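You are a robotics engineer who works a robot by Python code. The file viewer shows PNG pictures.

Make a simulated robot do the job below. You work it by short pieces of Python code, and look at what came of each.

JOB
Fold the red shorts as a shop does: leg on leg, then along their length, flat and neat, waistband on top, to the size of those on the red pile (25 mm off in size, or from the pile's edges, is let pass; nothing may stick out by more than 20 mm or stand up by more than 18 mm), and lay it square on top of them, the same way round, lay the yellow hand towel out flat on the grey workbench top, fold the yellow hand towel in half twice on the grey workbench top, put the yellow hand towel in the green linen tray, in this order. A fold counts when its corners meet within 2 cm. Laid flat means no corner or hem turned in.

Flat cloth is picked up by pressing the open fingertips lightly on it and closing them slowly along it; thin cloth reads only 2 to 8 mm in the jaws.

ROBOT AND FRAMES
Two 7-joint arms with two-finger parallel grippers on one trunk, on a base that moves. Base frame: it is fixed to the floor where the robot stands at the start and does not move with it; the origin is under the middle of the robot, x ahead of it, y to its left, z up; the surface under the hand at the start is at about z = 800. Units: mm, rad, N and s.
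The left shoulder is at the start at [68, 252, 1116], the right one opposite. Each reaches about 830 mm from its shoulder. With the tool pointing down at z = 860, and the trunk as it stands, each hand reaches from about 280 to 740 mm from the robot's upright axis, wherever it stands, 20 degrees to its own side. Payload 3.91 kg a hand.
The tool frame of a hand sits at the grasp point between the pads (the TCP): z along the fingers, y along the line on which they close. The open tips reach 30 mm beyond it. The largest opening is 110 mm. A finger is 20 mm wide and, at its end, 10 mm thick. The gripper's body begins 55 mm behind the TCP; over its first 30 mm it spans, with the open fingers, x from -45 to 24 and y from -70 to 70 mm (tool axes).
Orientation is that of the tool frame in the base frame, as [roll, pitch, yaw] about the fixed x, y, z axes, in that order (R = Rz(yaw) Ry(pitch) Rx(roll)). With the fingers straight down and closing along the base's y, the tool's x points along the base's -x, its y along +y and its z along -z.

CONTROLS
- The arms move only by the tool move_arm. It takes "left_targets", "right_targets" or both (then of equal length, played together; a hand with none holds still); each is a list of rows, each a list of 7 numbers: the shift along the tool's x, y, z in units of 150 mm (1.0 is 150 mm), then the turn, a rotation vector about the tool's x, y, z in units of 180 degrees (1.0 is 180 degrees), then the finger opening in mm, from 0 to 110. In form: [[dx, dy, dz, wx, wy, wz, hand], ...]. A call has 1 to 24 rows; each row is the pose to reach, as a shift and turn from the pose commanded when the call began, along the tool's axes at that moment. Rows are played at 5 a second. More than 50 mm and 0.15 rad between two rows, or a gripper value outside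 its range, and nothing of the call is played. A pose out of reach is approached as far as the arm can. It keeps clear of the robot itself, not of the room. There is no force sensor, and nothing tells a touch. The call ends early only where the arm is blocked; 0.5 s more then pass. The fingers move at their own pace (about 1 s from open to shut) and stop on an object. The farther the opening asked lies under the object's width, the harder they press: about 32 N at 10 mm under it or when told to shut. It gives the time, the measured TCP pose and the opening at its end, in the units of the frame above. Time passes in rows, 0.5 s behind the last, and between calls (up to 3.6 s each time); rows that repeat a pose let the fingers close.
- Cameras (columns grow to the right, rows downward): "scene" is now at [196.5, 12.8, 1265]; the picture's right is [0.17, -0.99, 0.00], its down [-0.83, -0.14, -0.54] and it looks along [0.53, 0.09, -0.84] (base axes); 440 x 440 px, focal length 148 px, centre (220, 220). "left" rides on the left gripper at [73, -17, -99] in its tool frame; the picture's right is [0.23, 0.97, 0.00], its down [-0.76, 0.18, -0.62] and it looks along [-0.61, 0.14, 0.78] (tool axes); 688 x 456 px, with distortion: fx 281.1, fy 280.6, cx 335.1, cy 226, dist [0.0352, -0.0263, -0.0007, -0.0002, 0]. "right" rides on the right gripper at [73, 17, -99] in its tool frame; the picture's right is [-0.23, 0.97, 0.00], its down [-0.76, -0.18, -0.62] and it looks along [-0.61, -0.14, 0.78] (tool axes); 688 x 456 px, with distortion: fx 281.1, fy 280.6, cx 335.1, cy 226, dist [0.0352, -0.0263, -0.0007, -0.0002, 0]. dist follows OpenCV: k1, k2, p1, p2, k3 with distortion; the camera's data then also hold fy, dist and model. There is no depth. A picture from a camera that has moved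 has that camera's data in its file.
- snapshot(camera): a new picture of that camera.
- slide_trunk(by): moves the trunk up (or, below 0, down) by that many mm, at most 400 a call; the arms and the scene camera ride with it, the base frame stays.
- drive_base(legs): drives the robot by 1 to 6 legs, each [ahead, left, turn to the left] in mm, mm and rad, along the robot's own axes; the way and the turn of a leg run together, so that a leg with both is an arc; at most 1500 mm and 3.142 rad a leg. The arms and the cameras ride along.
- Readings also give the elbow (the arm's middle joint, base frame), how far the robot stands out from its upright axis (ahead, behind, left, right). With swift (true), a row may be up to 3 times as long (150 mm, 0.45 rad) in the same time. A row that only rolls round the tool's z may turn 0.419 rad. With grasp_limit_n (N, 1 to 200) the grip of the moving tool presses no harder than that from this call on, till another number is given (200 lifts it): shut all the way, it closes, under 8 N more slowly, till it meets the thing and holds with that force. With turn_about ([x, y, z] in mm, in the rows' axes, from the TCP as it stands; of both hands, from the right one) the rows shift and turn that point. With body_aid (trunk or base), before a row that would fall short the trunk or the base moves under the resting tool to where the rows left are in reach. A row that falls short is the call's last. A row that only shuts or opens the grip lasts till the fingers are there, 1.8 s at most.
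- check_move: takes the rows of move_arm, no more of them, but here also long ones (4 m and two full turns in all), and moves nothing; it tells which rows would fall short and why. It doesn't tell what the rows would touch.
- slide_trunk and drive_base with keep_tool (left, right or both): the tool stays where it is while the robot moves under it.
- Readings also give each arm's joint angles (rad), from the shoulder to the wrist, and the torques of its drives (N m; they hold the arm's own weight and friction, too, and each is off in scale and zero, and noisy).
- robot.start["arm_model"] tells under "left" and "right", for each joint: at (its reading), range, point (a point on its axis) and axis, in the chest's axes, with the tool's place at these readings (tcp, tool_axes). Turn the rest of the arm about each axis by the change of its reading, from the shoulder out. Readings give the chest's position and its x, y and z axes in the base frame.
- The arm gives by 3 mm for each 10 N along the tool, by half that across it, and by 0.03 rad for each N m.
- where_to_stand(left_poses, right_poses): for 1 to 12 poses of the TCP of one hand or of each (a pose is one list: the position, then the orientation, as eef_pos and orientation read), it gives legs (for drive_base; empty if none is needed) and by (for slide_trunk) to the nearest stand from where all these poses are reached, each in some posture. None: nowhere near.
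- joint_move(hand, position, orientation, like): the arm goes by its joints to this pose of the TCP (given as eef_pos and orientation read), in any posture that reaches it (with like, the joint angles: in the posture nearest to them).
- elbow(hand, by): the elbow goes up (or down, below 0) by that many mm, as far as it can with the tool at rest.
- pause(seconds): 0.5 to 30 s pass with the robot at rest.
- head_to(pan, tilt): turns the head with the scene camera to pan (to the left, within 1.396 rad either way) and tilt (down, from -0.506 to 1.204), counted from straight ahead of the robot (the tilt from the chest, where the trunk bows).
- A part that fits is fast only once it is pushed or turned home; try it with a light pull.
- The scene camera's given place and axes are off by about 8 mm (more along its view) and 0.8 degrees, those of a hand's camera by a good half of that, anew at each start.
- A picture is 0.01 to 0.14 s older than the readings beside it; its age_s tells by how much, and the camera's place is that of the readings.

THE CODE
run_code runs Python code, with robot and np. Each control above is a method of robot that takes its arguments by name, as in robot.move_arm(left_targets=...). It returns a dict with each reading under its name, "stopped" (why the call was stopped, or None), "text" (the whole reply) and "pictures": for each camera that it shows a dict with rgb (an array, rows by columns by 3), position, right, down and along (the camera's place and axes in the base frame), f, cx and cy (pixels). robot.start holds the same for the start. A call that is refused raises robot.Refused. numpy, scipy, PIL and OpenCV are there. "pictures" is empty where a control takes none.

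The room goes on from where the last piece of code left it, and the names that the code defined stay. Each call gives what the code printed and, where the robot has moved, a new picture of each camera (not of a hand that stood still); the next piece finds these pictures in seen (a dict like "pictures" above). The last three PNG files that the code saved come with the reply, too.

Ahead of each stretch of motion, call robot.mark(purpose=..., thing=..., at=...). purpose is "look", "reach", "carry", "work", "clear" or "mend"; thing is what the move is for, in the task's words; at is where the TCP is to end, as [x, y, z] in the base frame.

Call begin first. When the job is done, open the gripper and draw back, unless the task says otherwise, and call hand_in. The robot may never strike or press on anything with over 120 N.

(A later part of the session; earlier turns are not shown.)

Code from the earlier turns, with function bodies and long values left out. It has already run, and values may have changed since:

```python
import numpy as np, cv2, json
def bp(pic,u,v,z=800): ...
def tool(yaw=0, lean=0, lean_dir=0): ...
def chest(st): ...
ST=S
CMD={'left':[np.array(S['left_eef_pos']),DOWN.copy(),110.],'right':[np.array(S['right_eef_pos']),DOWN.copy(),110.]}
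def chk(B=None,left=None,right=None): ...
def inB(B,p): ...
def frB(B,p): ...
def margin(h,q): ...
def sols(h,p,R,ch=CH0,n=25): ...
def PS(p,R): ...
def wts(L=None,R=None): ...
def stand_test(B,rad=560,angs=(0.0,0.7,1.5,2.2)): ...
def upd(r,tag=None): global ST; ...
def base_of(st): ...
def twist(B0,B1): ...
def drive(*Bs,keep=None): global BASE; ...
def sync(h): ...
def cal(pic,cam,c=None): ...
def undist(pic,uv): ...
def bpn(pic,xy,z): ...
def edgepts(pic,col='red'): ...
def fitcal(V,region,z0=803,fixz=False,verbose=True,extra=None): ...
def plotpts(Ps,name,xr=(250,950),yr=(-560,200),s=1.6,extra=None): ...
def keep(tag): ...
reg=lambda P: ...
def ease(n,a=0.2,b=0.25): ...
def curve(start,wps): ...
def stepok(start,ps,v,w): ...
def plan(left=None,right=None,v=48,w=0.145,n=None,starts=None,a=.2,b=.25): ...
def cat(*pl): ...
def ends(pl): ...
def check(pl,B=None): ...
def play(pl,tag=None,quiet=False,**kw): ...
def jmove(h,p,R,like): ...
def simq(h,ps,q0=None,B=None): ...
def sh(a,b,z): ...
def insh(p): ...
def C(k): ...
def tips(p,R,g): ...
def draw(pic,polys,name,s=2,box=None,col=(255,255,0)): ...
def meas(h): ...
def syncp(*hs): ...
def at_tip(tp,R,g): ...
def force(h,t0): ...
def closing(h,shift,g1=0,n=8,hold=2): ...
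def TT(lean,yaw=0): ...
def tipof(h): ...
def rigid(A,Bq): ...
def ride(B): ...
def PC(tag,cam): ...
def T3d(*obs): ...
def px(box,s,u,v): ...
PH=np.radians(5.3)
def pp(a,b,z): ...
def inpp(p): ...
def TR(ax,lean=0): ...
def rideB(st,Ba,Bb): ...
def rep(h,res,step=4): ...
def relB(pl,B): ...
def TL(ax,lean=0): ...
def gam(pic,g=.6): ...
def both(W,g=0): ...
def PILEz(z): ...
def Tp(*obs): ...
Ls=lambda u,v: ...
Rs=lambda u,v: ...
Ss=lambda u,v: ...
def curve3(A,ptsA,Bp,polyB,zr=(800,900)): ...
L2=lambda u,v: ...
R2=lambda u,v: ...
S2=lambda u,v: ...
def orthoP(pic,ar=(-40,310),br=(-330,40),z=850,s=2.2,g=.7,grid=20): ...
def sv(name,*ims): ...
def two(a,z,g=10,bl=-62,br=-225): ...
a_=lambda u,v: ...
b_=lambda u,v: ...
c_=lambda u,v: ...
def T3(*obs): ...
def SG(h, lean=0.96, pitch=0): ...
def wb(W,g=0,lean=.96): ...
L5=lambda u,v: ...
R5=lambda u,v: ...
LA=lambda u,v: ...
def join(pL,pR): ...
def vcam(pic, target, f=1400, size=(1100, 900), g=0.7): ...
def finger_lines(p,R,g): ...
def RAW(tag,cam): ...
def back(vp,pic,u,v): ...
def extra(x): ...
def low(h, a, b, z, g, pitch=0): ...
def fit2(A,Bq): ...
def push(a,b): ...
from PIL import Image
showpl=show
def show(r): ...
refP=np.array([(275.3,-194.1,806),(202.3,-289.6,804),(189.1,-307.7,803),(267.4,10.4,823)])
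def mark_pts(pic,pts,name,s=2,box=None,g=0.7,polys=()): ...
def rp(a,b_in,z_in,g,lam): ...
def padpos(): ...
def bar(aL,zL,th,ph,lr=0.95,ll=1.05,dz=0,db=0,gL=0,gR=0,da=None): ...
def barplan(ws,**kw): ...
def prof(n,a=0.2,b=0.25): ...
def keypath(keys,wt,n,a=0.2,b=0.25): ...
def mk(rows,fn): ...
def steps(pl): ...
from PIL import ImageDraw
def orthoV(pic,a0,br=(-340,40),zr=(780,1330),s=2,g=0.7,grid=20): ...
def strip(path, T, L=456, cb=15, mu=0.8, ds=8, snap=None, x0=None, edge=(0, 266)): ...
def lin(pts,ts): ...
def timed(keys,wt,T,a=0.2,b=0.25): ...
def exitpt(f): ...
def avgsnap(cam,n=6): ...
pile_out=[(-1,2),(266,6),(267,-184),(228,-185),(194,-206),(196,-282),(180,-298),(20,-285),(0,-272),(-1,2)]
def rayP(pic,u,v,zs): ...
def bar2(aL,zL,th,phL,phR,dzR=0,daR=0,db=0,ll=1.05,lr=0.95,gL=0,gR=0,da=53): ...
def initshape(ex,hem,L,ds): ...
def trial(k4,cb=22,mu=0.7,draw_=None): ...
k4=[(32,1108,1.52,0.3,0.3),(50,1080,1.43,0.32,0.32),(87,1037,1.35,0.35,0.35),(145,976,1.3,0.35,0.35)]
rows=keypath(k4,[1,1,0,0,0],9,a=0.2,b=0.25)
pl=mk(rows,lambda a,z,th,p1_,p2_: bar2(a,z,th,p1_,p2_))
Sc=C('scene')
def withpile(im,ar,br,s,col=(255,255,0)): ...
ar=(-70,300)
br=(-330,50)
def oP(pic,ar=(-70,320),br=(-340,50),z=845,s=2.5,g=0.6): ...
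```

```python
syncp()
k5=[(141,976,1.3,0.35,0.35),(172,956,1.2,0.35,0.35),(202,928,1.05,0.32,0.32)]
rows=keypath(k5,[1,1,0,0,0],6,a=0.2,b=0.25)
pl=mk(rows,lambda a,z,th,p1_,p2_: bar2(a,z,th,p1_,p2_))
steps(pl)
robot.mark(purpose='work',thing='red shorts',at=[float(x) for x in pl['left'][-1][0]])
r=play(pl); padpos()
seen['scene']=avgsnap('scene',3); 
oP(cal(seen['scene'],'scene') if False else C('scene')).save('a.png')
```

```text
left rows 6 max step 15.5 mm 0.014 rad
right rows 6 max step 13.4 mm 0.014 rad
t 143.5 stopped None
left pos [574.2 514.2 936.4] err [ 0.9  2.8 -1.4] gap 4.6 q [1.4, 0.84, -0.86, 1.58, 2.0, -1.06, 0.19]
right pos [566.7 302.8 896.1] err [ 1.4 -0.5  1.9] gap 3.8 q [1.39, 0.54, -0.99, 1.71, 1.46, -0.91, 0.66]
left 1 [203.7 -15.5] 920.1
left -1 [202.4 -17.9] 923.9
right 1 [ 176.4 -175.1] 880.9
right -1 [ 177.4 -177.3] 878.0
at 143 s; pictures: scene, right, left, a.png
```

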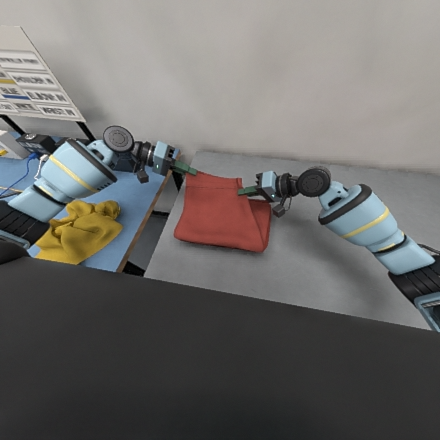

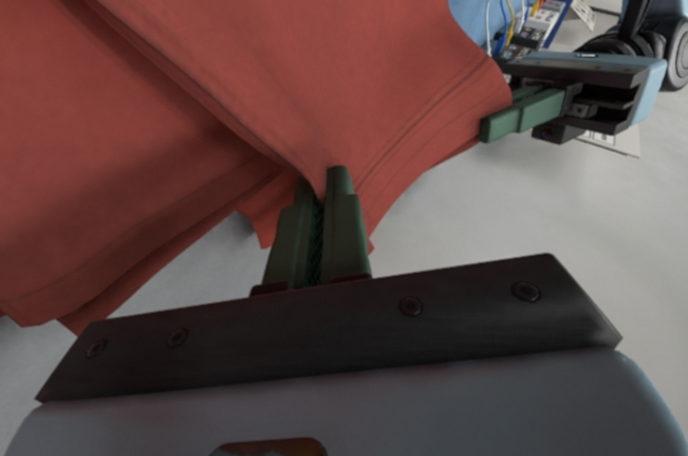

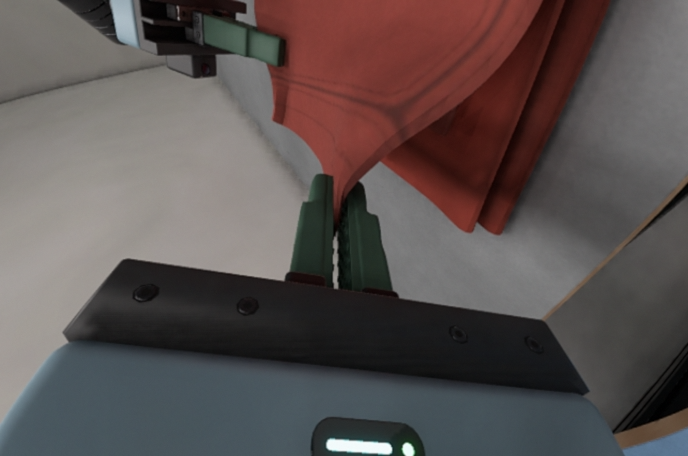

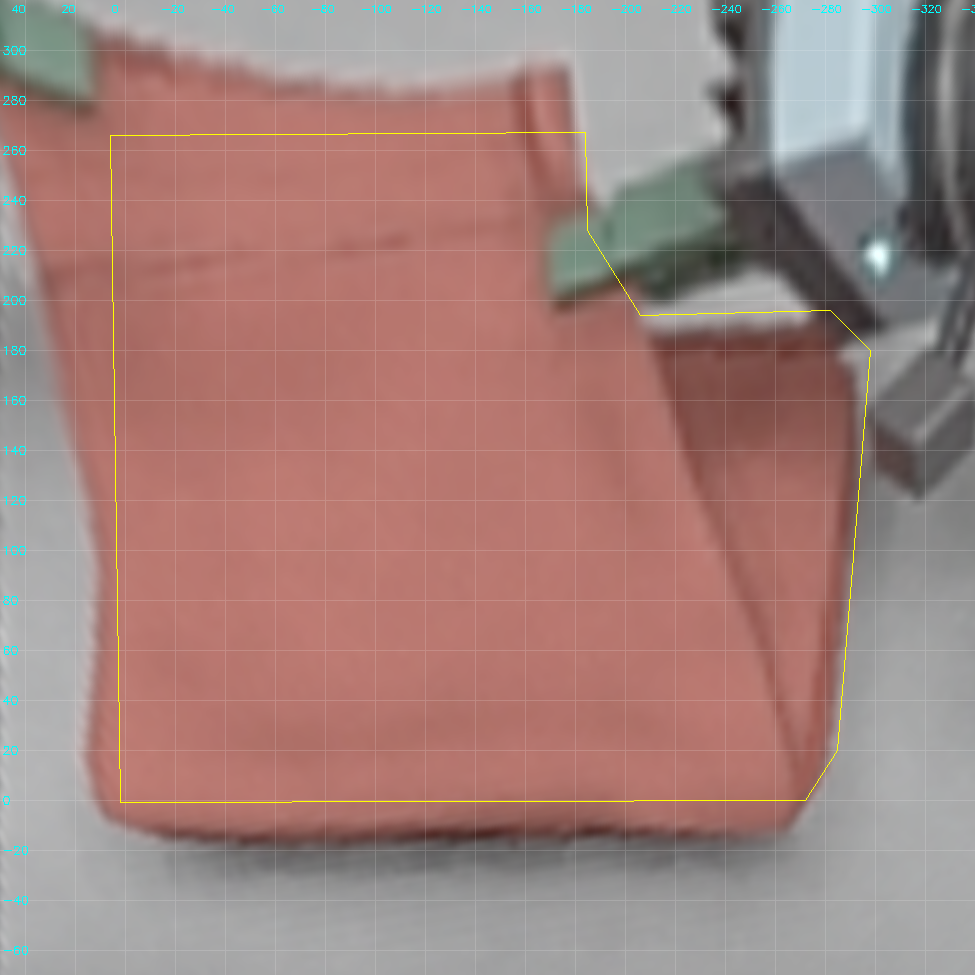

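```python
def two_(aL,bL,zL,pL_,aR,bR,zR,pR_,lr,gL=0,gR=0):
    RL=SG('left',1.05,pL_); RR=SG('right',lr,pR_)
    return (pp(aL,bL,zL)-30*RL[:,2],RL,gL),(pp(aR,bR,zR)-30*RR[:,2],RR,gR)
def cmdtip(h): 
    t=CMD[h][0]+30*CMD[h][1][:,2]; return [*inpp(t),t[2]]
print(cmdtip('left'),cmdtip('right'))
k6=[(*cmdtip('left'),0.32,*cmdtip('right'),0.32,0.95),
    (228,-28,896,0.28,190,-183,877,0.2,0.92),
    (241,-35,872,0.2,195,-189,870,0.05,0.87),
    (247,-31,854,0.1,197,-185,857,-0.12,0.83),
    (250,-24,844,0.05,198,-178,847,-0.25,0.8)]
rows=keypath(k6,[1,1,1,0,1,1,1,60,0],10,a=0.2,b=0.3)
pl=mk(rows,two_)
for w,v in zip(pl['left'],pl['right']):
    t=w[0]+30*w[1][:,2]; u=v[0]+30*v[1][:,2]; print(round(np.linalg.norm(t-u),1),end=' ')
steps(pl); check(pl)
robot.mark(purpose='work',thing='red shorts',at=[float(x) for x in pl['left'][-1][0]])
r=play(pl); padpos()
seen['scene']=avgsnap('scene',3); 
oP(C('scene')).save('a.png')
```

```text
[np.float64(202.00000000000006), np.float64(-19.500000000000018), np.float64(923.6547603569097)] [np.float64(175.62873446173842), np.float64(-175.5), np.float64(877.6813294004269)]
164.0 162.5 161.3 160.5 160.4 160.9 161.6 162.1 162.5 162.6 left rows 10 max step 13.8 mm 0.059 rad
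right rows 10 max step 8.6 mm 0.098 rad
rows 10 | every row is in reach
t 146.0 stopped None
left pos [629.1 515.1 859.1] err [3.7 3.4 0.2] gap 4.6 q [1.48, 0.58, -0.92, 1.03, 2.03, -1.3, 0.1]
right pos [598.5 305.7 868.1] err [ 0.3 -1.1  0.8] gap 3.8 q [1.56, 0.32, -1.03, 1.19, 1.74, -1.33, 0.76]
left 1 [253.8 -19.8] 842.2
left -1 [253.6 -22.1] 846.1
right 1 [ 198.5 -177.8] 849.1
right -1 [ 197.8 -180.5] 846.5
at 146 s; pictures: scene, right, left, a.png
```

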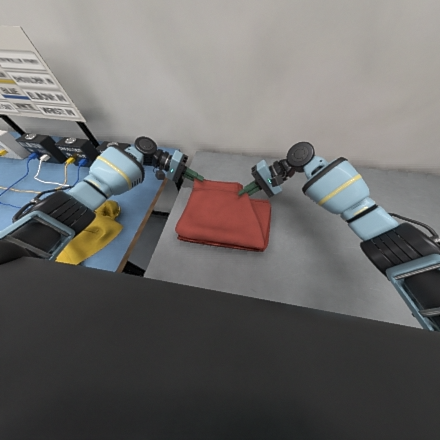

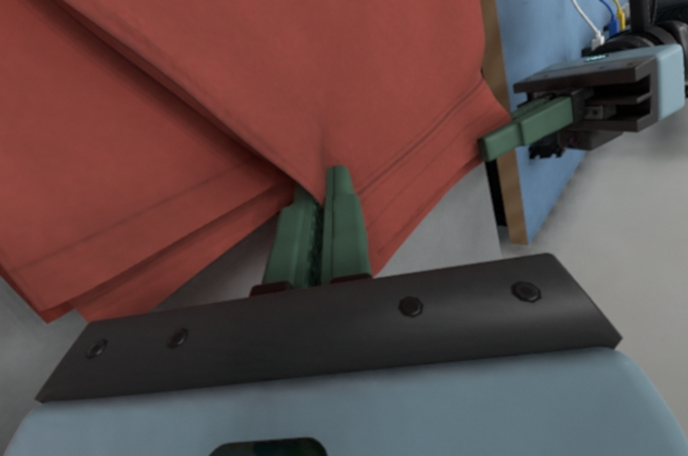

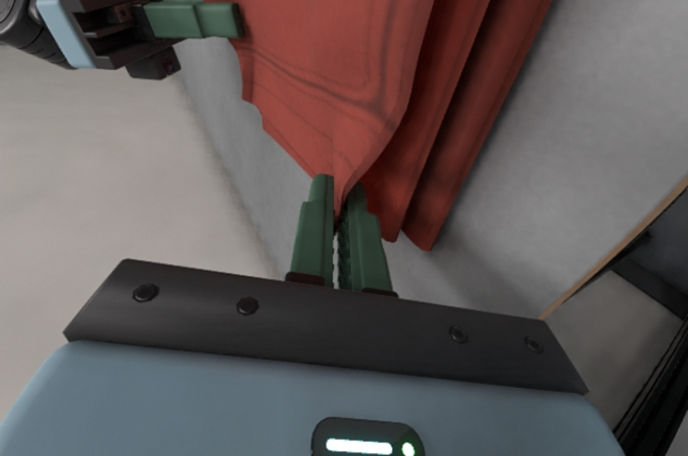

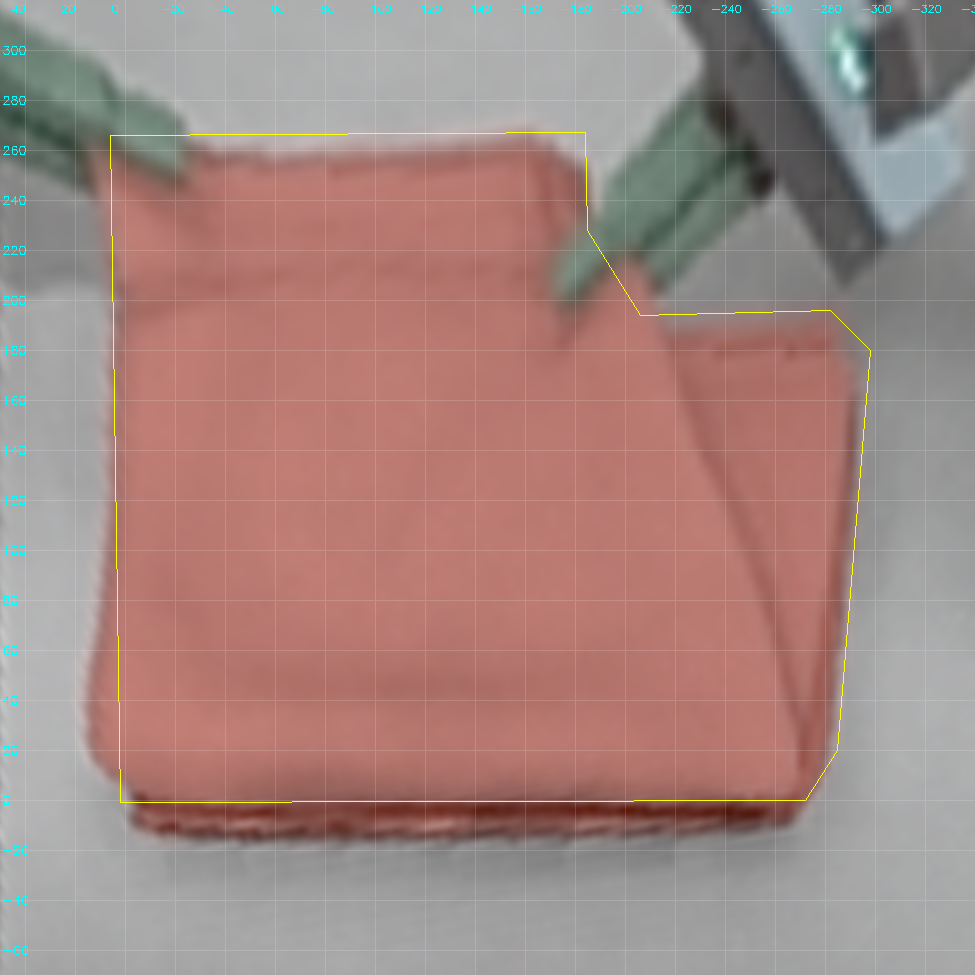

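```python
for c in ('left','right'): seen[c]=avgsnap(c,3)
keep('down3')
mark_pts(C('left'),[pp(*x) for x in refP],'a.png',4,(200,0,480,260),g=0.6)
mark_pts(C('right'),[],'b.png',3,(120,40,560,320),g=0.55)
mark_pts(C('scene'),[],'c.png',8,(160,160,300,275),g=0.6)
```

```text
at 146 s; pictures: a.png, b.png, c.png
```

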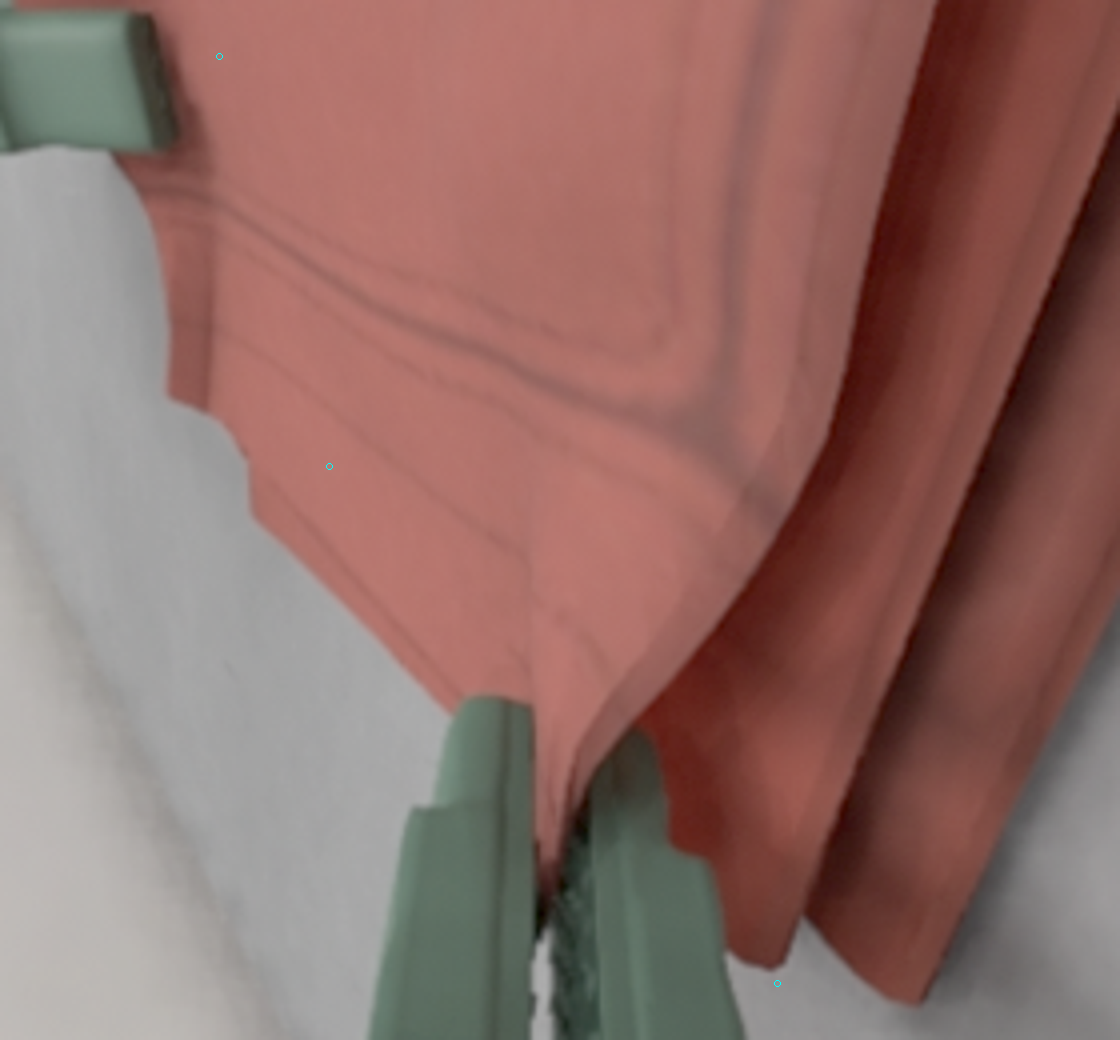

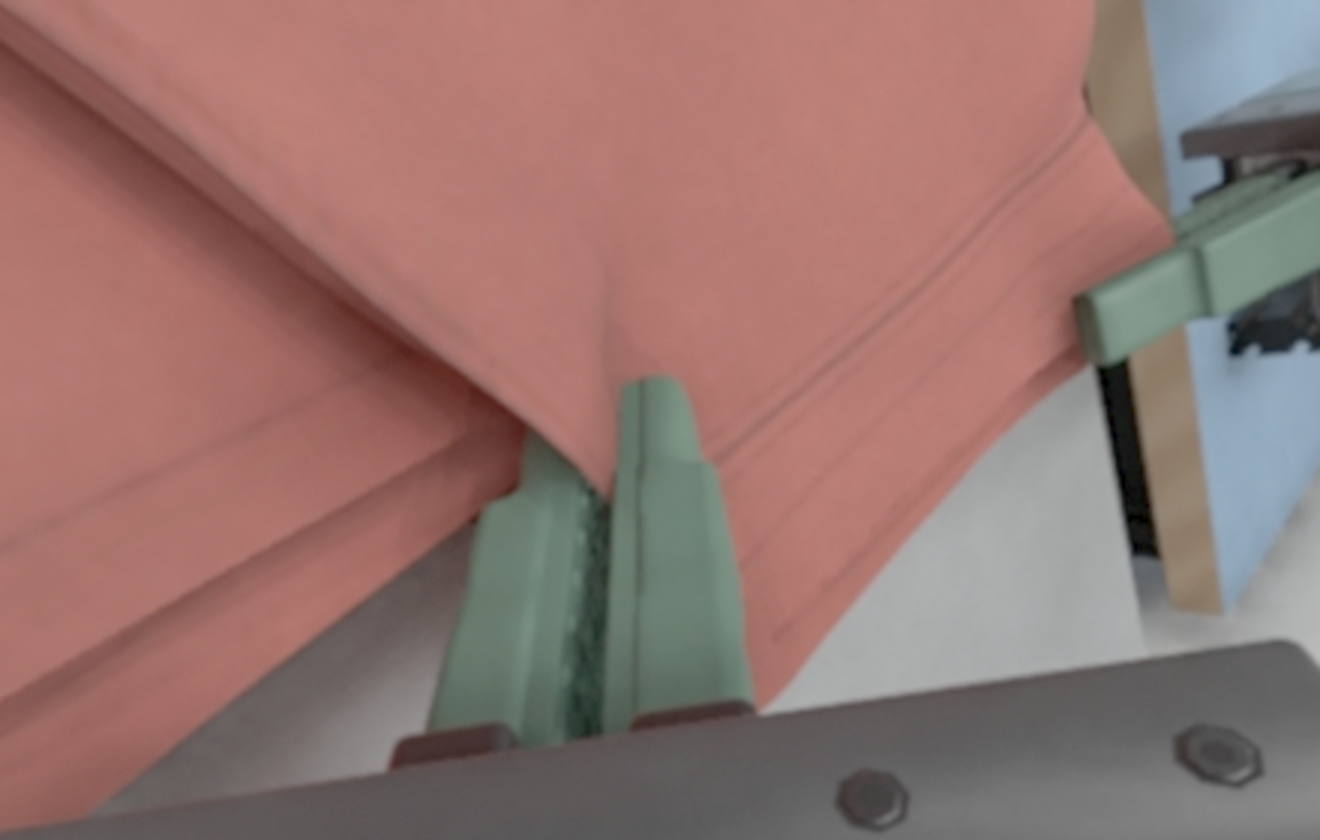

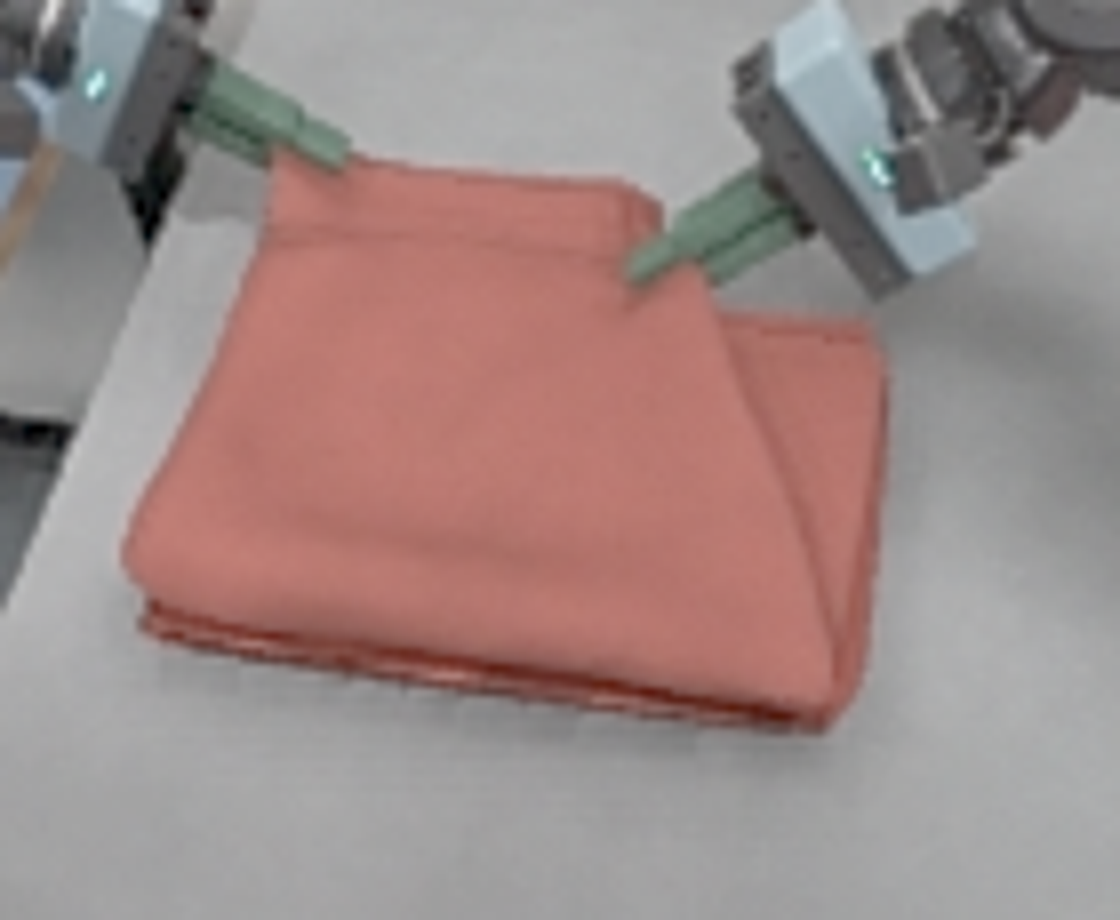

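```python
L4=C('left'); Sc=C('scene'); R4=C('right')
bl=(200,0,480,260); bsn=(160,160,300,275)
print('low corner',rayP(L4,*px(bl,4,252,518),(825,830,835,840,845,850,855)))
print('low side  ',rayP(L4,*px(bl,4,248,462),(825,830,835,840,845,850,855)))
print('top ridge ',rayP(L4,*px(bl,4,170,398),(840,845,850,855,860,865)))
print('top valley',rayP(L4,*px(bl,4,208,410),(840,845,850,855,860,865)))
print('sc low',rayP(Sc,*px(bsn,8,625,181),(830,835,840,845,850,855)))
print('sc top',rayP(Sc,*px(bsn,8,660,205),(840,845,850,855,860)))
mark_pts(Sc,[],'a.png',20,(222,172,262,205),g=0.6)
mark_pts(L4,[pp(267,-184,823),pp(267,-100,823)],'b.png',10,(225,50,325,160),g=0.6)
```

```text
low corner [(290, -197, 825), (284, -183, 830), (277, -169, 835), (271, -154, 840), (265, -140, 845), (259, -125, 850), (253, -111, 855)]
low side   [(277, -201, 825), (271, -187, 830), (266, -172, 835), (260, -157, 840), (255, -143, 845), (249, -128, 850), (244, -114, 855)]
top ridge  [(266, -216, 840), (261, -198, 845), (255, -179, 850), (249, -161, 855), (243, -143, 860), (237, -125, 865)]
top valley [(259, -185, 840), (253, -169, 845), (248, -152, 850), (243, -136, 855), (237, -120, 860), (232, -104, 865)]
sc low [(282, -165, 830), (276, -165, 835), (271, -165, 840), (265, -165, 845), (260, -165, 850), (255, -165, 855)]
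sc top [(257, -184, 840), (252, -184, 845), (246, -183, 850), (241, -183, 855), (236, -183, 860)]
at 146 s; pictures: a.png, b.png
```

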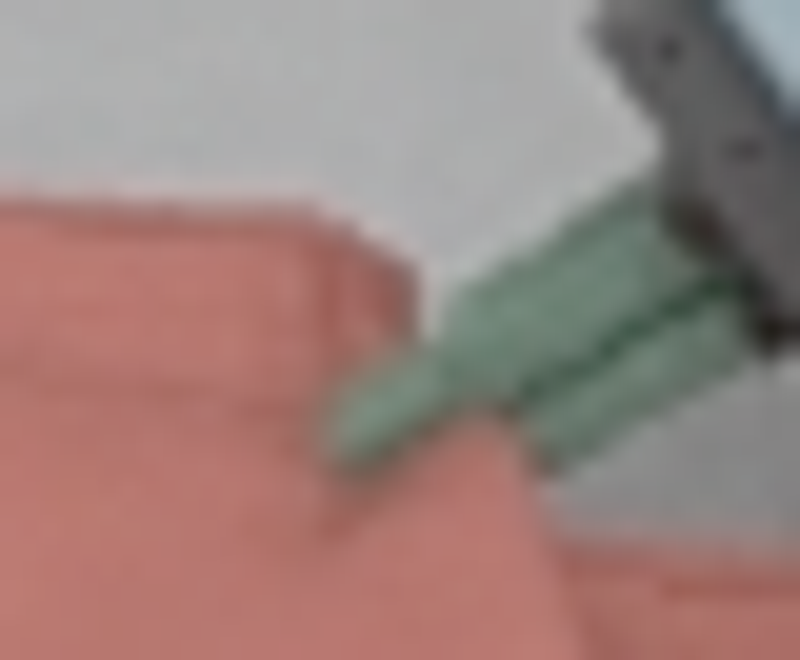

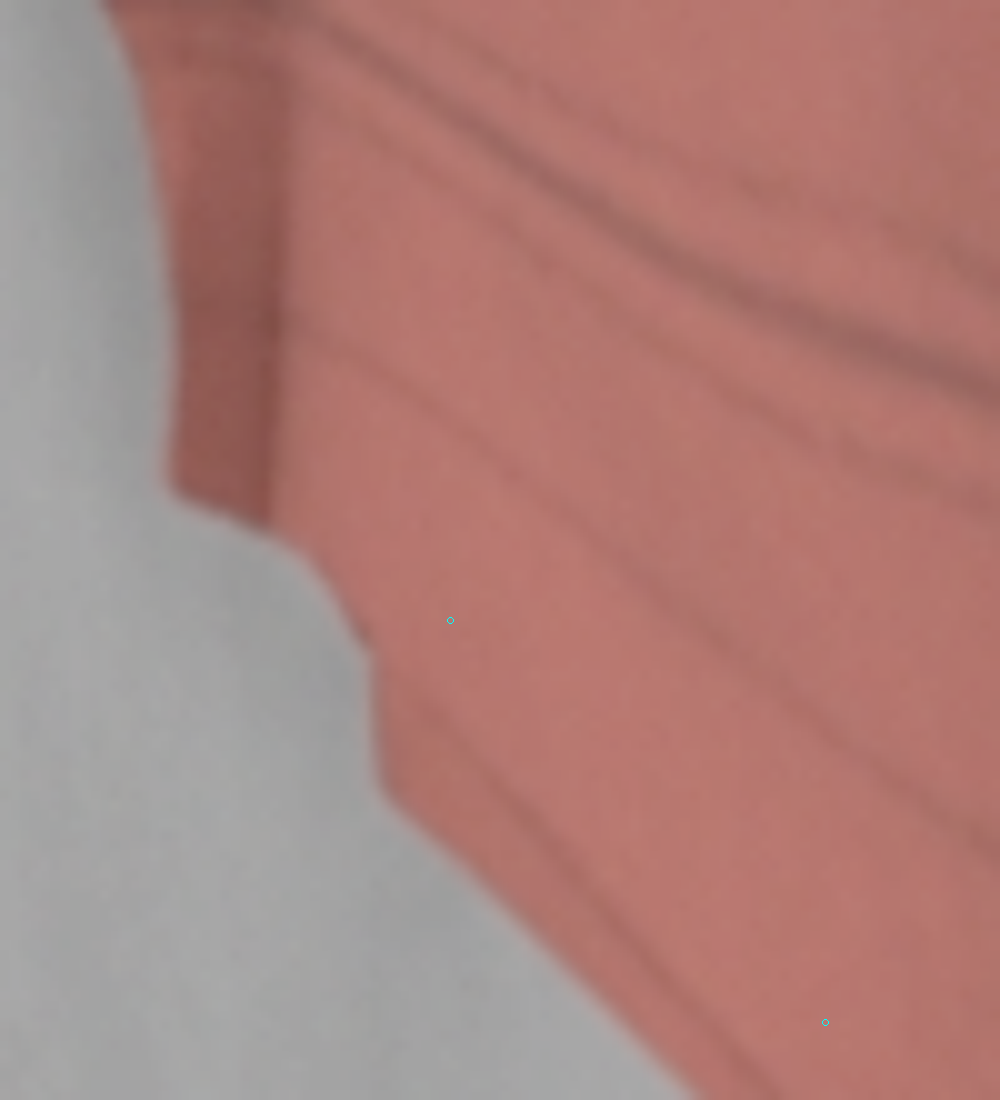

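```python
def side_pose(h,pad,g,lean,pitch):
    R=SG(h,lean,pitch); s=1 if h=='left' else -1
    tip=pp(*pad)-s*g/2*R[:,1]
    return (tip-30*R[:,2],R,g)
def cmdpad(h,g):
    p,R,_=CMD[h]; s=1 if h=='left' else -1; t=p+30*R[:,2]+s*g/2*R[:,1]; return np.array([*inpp(t),t[2]])
l0=cmdpad('left',4.6); r0=cmdpad('right',3.8); print(l0,r0)
PL=[side_pose('left',l0+d,g,1.05,0.05) for d,g in (((0,0,0),12),((0,1,0),22),((0,6,0),28),((0,16,0),30),((0,28,1),32),((0,41,4),34))]
PR=[side_pose('right',r0+d,g,0.8,p_) for d,g,p_ in (((0,0,0),12,-.25),((0,-1,1),22,-.22),((0,-6,2),28,-.18),((0,-16,3),30,-.12),((0,-28,5),32,-.06),((0,-41,9),34,0))]
pa={'left':PL,'right':PR}
# then on to a hover above the fold: fingers down, closing along b, camera toward the robot
hl=at_tip(pp(45,-45,925),tool(PH,0.3,PH+np.pi/2),64); hr=at_tip(pp(45,-235,925),tool(PH,0.3,PH-np.pi/2),64)
wl=side_pose('left',l0+(-25,62,38),44,0.9,0); wr=side_pose('right',r0+(-20,-62,45),44,0.7,0)
pb=plan(left=[wl,hl],right=[wr,hr],starts={'left':PL[-1],'right':PR[-1]},v=36,a=0.1,b=0.35)
pl=cat(pa,pb); steps(pl); check(pl); showpl(pb)
print([round((p+30*R[:,2])[2]) for p,R,g in pb['left']],[round((p+30*R[:,2])[2]) for p,R,g in pb['right']])
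```

```text
[250.1 -22.9 842. ] [ 197.7 -179.3  845.7]
left rows 17 max step 33.7 mm 0.086 rad
right rows 17 max step 22.9 mm 0.060 rad
rows 17 | every row is in reach
left
  tcp [241.4  42.4]  tip [241.9  17.2] g 38  z [  9. -83. -54.]  y [ -2.  54. -84.]
  tcp [228.   48.6]  tip [228.1  24.8] g 43  z [  8. -79. -61.]  y [ -5.  61. -79.]
  tcp [211.   49.1]  tip [211.   26.9] g 46  z [  7. -74. -67.]  y [ -6.  67. -74.]
  tcp [191.6  46. ]  tip [191.6  25.7] g 49  z [  6. -68. -73.]  y [ -7.  73. -68.]
  tcp [169.7  39.3]  tip [169.7  20.8] g 52  z [  6. -61. -79.]  y [ -7.  79. -61.]
  tcp [145.1  28.6]  tip [145.1  12.3] g 55  z [  5. -54. -84.]  y [ -8.  83. -55.]
  tcp [117.8  13.9]  tip [117.8  -0.3] g 58  z [  4. -47. -88.]  y [ -8.  88. -47.]
  tcp [89.4 -4.1]  tip [ 89.4 -16.1] g 60  z [  4. -40. -92.]  y [ -8.  91. -40.]
  tcp [ 66.6 -20. ]  tip [ 66.6 -30.4] g 62  z [  3. -34. -94.]  y [ -9.  93. -35.]
  tcp [ 51.4 -31.2]  tip [ 51.4 -40.5] g 63  z [  3. -31. -95.]  y [ -9.  95. -31.]
  tcp [ 45.  -36.1]  tip [ 45. -45.] g 64  z [  3. -29. -96.]  y [ -9.  95. -30.]
right
  tcp [ 193.2 -235. ]  tip [ 193.2 -214.1] g 37  z [ -6.  69. -72.]  y [-7. 71. 70.]
  tcp [ 184.4 -241.4]  tip [ 184.4 -221.5] g 41  z [ -6.  66. -75.]  y [-7. 74. 67.]
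  tcp [ 173.5 -244.6]  tip [ 173.5 -225.8] g 45  z [ -6.  62. -78.]  y [-7. 78. 63.]
  tcp [ 160.1 -246.3]  tip [ 160.1 -228.9] g 48  z [ -5.  58. -82.]  y [-8. 81. 58.]
  tcp [ 143.9 -247.4]  tip [ 143.9 -231.5] g 51  z [ -5.  53. -85.]  y [-8. 84. 53.]
  tcp [ 125.  -247.9]  tip [ 125.  -233.6] g 54  z [ -4.  48. -88.]  y [-8. 88. 48.]
  tcp [ 103.5 -247.6]  tip [ 103.5 -234.9] g 57  z [ -4.  42. -91.]  y [-8. 90. 42.]
  tcp [  80.8 -246.6]  tip [  80.8 -235.4] g 60  z [ -3.  37. -93.]  y [-9. 92. 37.]
  tcp [  62.4 -245.3]  tip [  62.4 -235.4] g 62  z [ -3.  33. -94.]  y [-9. 94. 33.]
  tcp [  50.2 -244.3]  tip [  50.2 -235.2] g 63  z [ -3.  30. -95.]  y [-9. 95. 31.]
  tcp [  45.  -243.9]  tip [  45. -235.] g 64  z [ -3.  29. -96.]  y [-9. 95. 30.]
[877, 895, 903, 910, 915, 920, 923, 925, 925, 925, 925] [880, 898, 907, 912, 917, 920, 923, 925, 925, 925, 925]
at 146 s; pictures: scene
```

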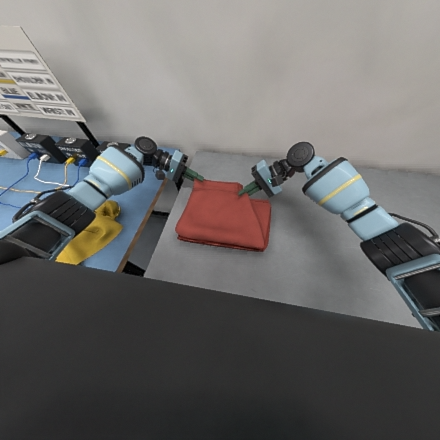

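```python
PR=[side_pose('right',r0+d,g,0.8,p_) for d,g,p_ in (((0,0,0),12,-.25),((0,-1,1),22,-.22),((0,-7,2),28,-.18),((0,-19,3),30,-.12),((0,-34,5),32,-.06),((0,-49,9),34,0),((-3,-58,20),36,0))]
PL=[side_pose('left',l0+d,g,1.05,0.05) for d,g in (((0,0,0),12),((0,1,0),22),((0,6,0),28),((0,16,0),30),((0,29,1),32),((0,42,4),34),((-4,52,14),36))]
pa={'left':PL,'right':PR}; steps(pa)
robot.mark(purpose='clear',thing='red shorts',at=[float(x) for x in PL[-1][0]])
r=play(pa)
seen['scene']=avgsnap('scene',3); oP(C('scene')).save('a.png')
```

```text
left rows 7 max step 15.0 mm 0.000 rad
right rows 7 max step 15.2 mm 0.060 rad
t 148.0 stopped None
left pos [618.5 559.1 885.7] err [ 1.8  3.8 -0.8] gap 35.4 q [1.5, 0.67, -0.9, 1.06, 2.08, -1.36, 0.1]
right pos [594.  260.2 900.7] err [-0.   0.8  1.2] gap 35.6 q [1.54, 0.52, -1.0, 1.49, 1.66, -1.22, 0.74]
at 148 s; pictures: scene, right, left, a.png
```

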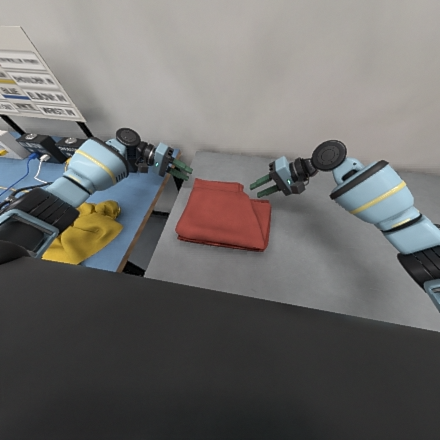

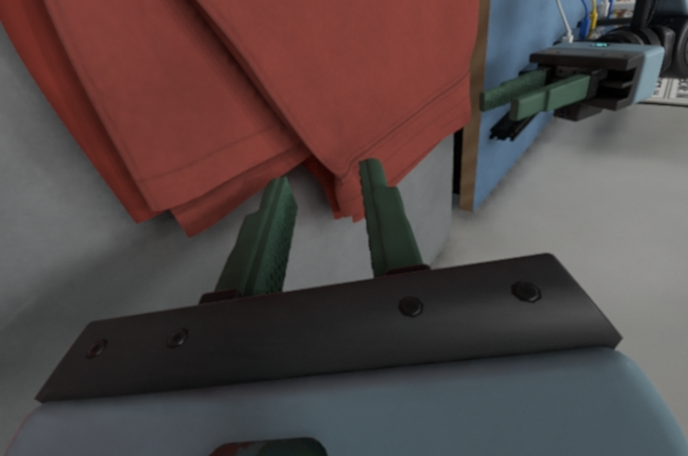

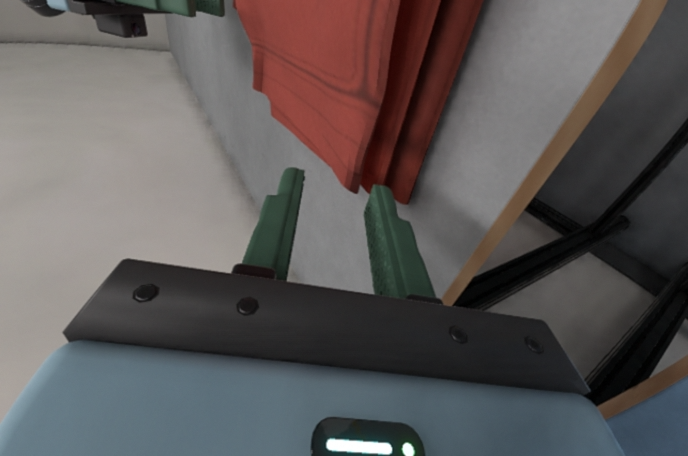

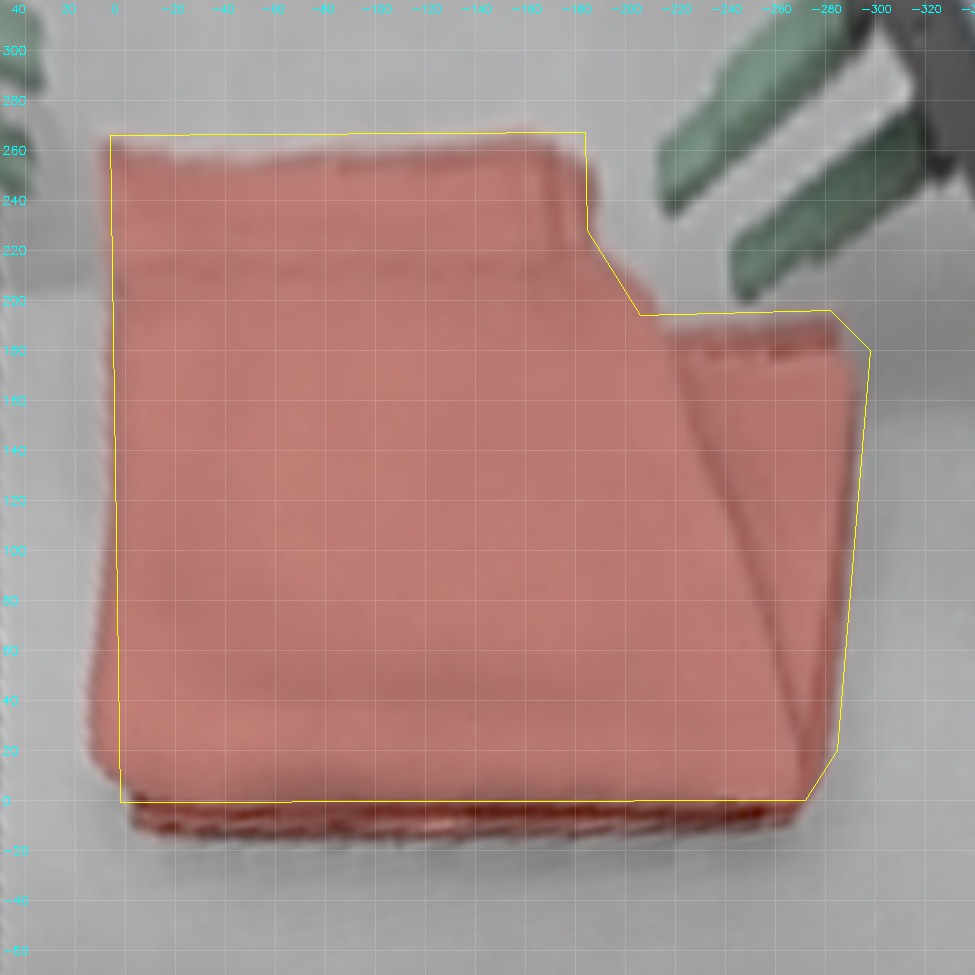

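```python
for c in ('left','right'): seen[c]=avgsnap(c,3)
keep('free3')
mark_pts(C('right'),[],'a.png',5.5,(240,70,460,260),g=0.55)
mark_pts(C('left'),[],'b.png',4.5,(220,0,480,220),g=0.6)
```

```text
at 148 s; pictures: a.png, b.png
```

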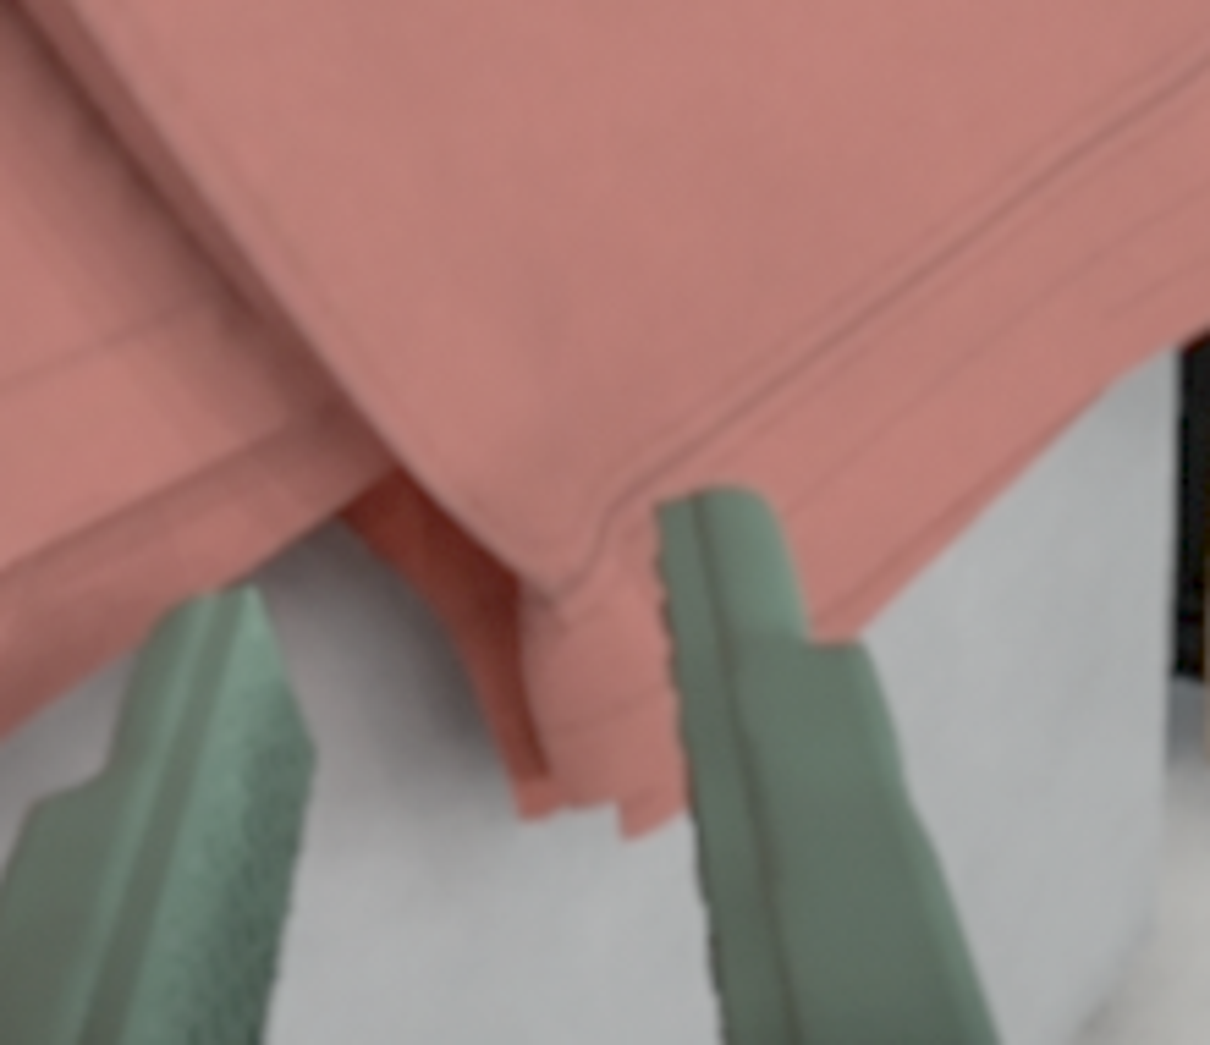

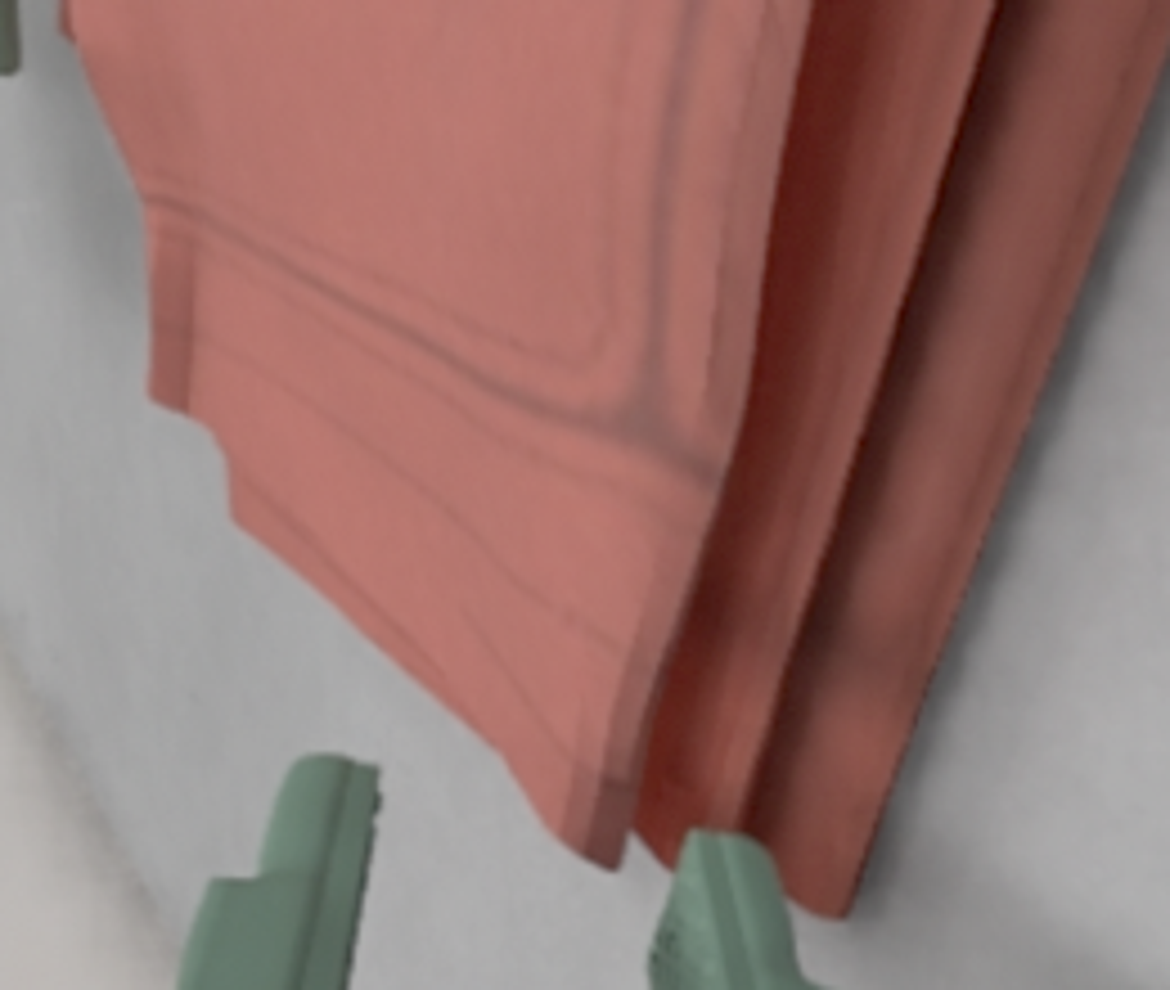

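```python
L4=C('left'); R4=C('right'); Sc=C('scene'); bl=(220,0,480,220); br_=(240,70,460,260)
print('low corner'); Tp((L4,*px(bl,4.5,233,520)),(R4,*px(br_,5.5,625,838)))
print('ridge far'); Tp((L4,*px(bl,4.5,150,400)),(R4,*px(br_,5.5,590,805)))
print('seam right'); Tp((L4,*px(bl,4.5,145,203)),(R4,*px(br_,5.5,560,600)))
print('left corner'); Tp((L4,*px(bl,4.5,600,865)),(R4,470,122))
print('pile corner',inpp(bp(R4,*px(br_,5.5,522,820),823)))
print('hem outer',inpp(bp(R4,189,237,832)),'hem inner',inpp(bp(R4,151,211,836)))
oP(R4,ar=(100,300),br=(-330,-100),z=836,s=4.5).save('a.png')
```

```text
low corner
pile coords [ 277.7 -173.7] z 831.9 [[1.6, -1.6], [1.8, 2.1]]
ridge far
pile coords [ 255.1 -190.1] z 846.2 [[2.2, -2.5], [2.8, 3.4]]
seam right
pile coords [ 217.8 -190.3] z 849.0 [[0.3, -0.4], [0.4, 0.5]]
left corner
pile coords [258.9   9.4] z 848.5 [[-0.9, 0.8], [-0.5, -0.5]]
pile corner [ 264.9 -187.4]
hem outer [ 200.9 -289.6] hem inner [ 177.4 -296.3]
at 148 s; pictures: a.png
```

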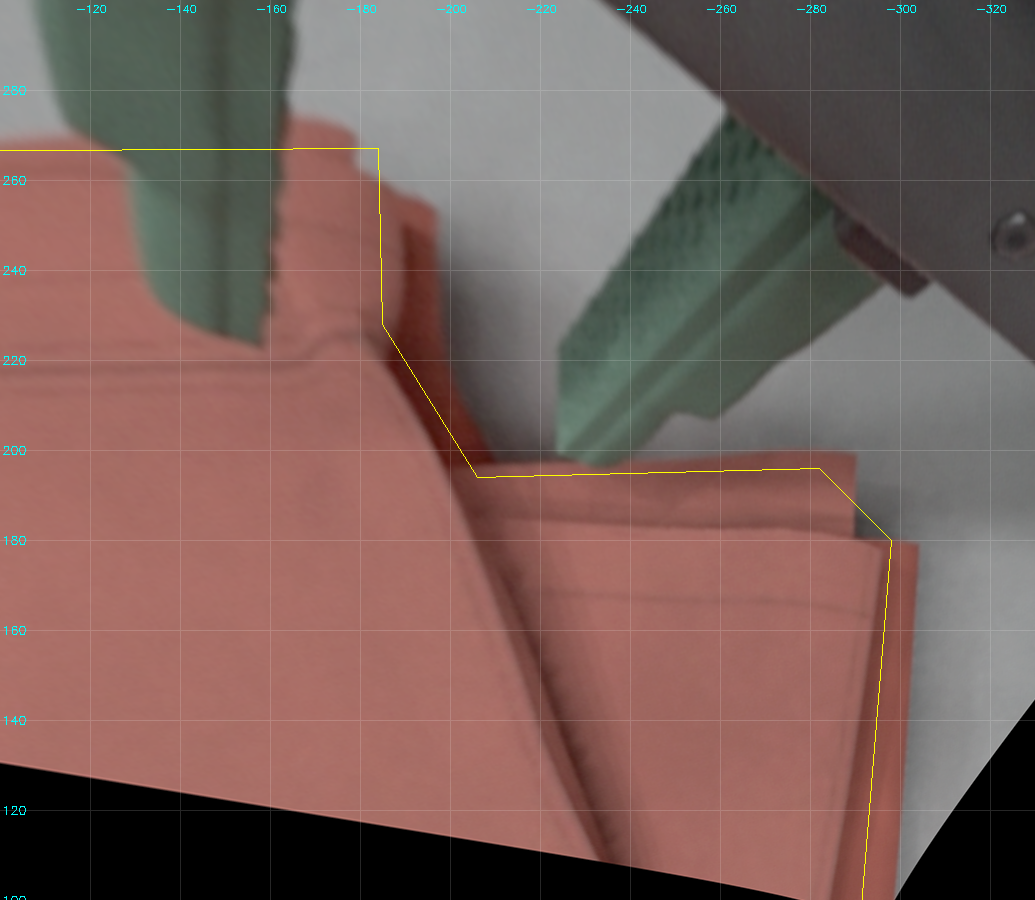

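```python
RS=tool(PH,0.15,PH-np.pi/2)
pl=plan(right=[at_tip(pp(216,-203,882),tool(PH,0.45,PH-np.pi/2),10),at_tip(pp(226,-181,858),RS,0),at_tip(pp(227,-179,843),RS,0)],v=14,w=0.13)
steps(pl)
robot.mark(purpose='reach',thing='red shorts',at=[float(x) for x in pl['right'][-1][0]])
r=play(pl); tqR=np.array(ST['right_joint torques']); print(inpp(tipof('right')),tipof('right')[2])
off=tipof('right')[2]-843
pl={'right':[at_tip(pp(227,-179,z-off),RS,0) for z in (838.5,835.3)]}
r=play(pl); print(inpp(tipof('right')),tipof('right')[2],force('right',tqR))
```

```text
right rows 9 max step 13.6 mm 0.095 rad
t 150.3 stopped None
left pos [618.1 557.7 886.1] err [ 1.4  2.4 -0.4] gap 35.4 q [1.5, 0.66, -0.9, 1.06, 2.08, -1.36, 0.1]
right pos [618.9 322.8 875.4] err [-1.5 -2.1  2.7] gap 0.0 q [1.83, 0.12, -1.32, 1.09, 1.35, -1.53, 0.93]
[ 225.2 -180.9] 845.7579033405101
t 151.0 stopped None
left pos [618.1 557.7 886. ] err [ 1.4  2.4 -0.5] gap 35.4 q [1.51, 0.67, -0.9, 1.06, 2.08, -1.36, 0.11]
right pos [620.2 323.9 865.5] err [-0.2 -1.   3.3] gap 0.0 q [1.83, 0.12, -1.35, 1.09, 1.37, -1.5, 0.93]
[ 226.6 -179.9] 835.8581404776786 [ 0.2 -0.3  1.7]
at 151 s; pictures: scene, right
```

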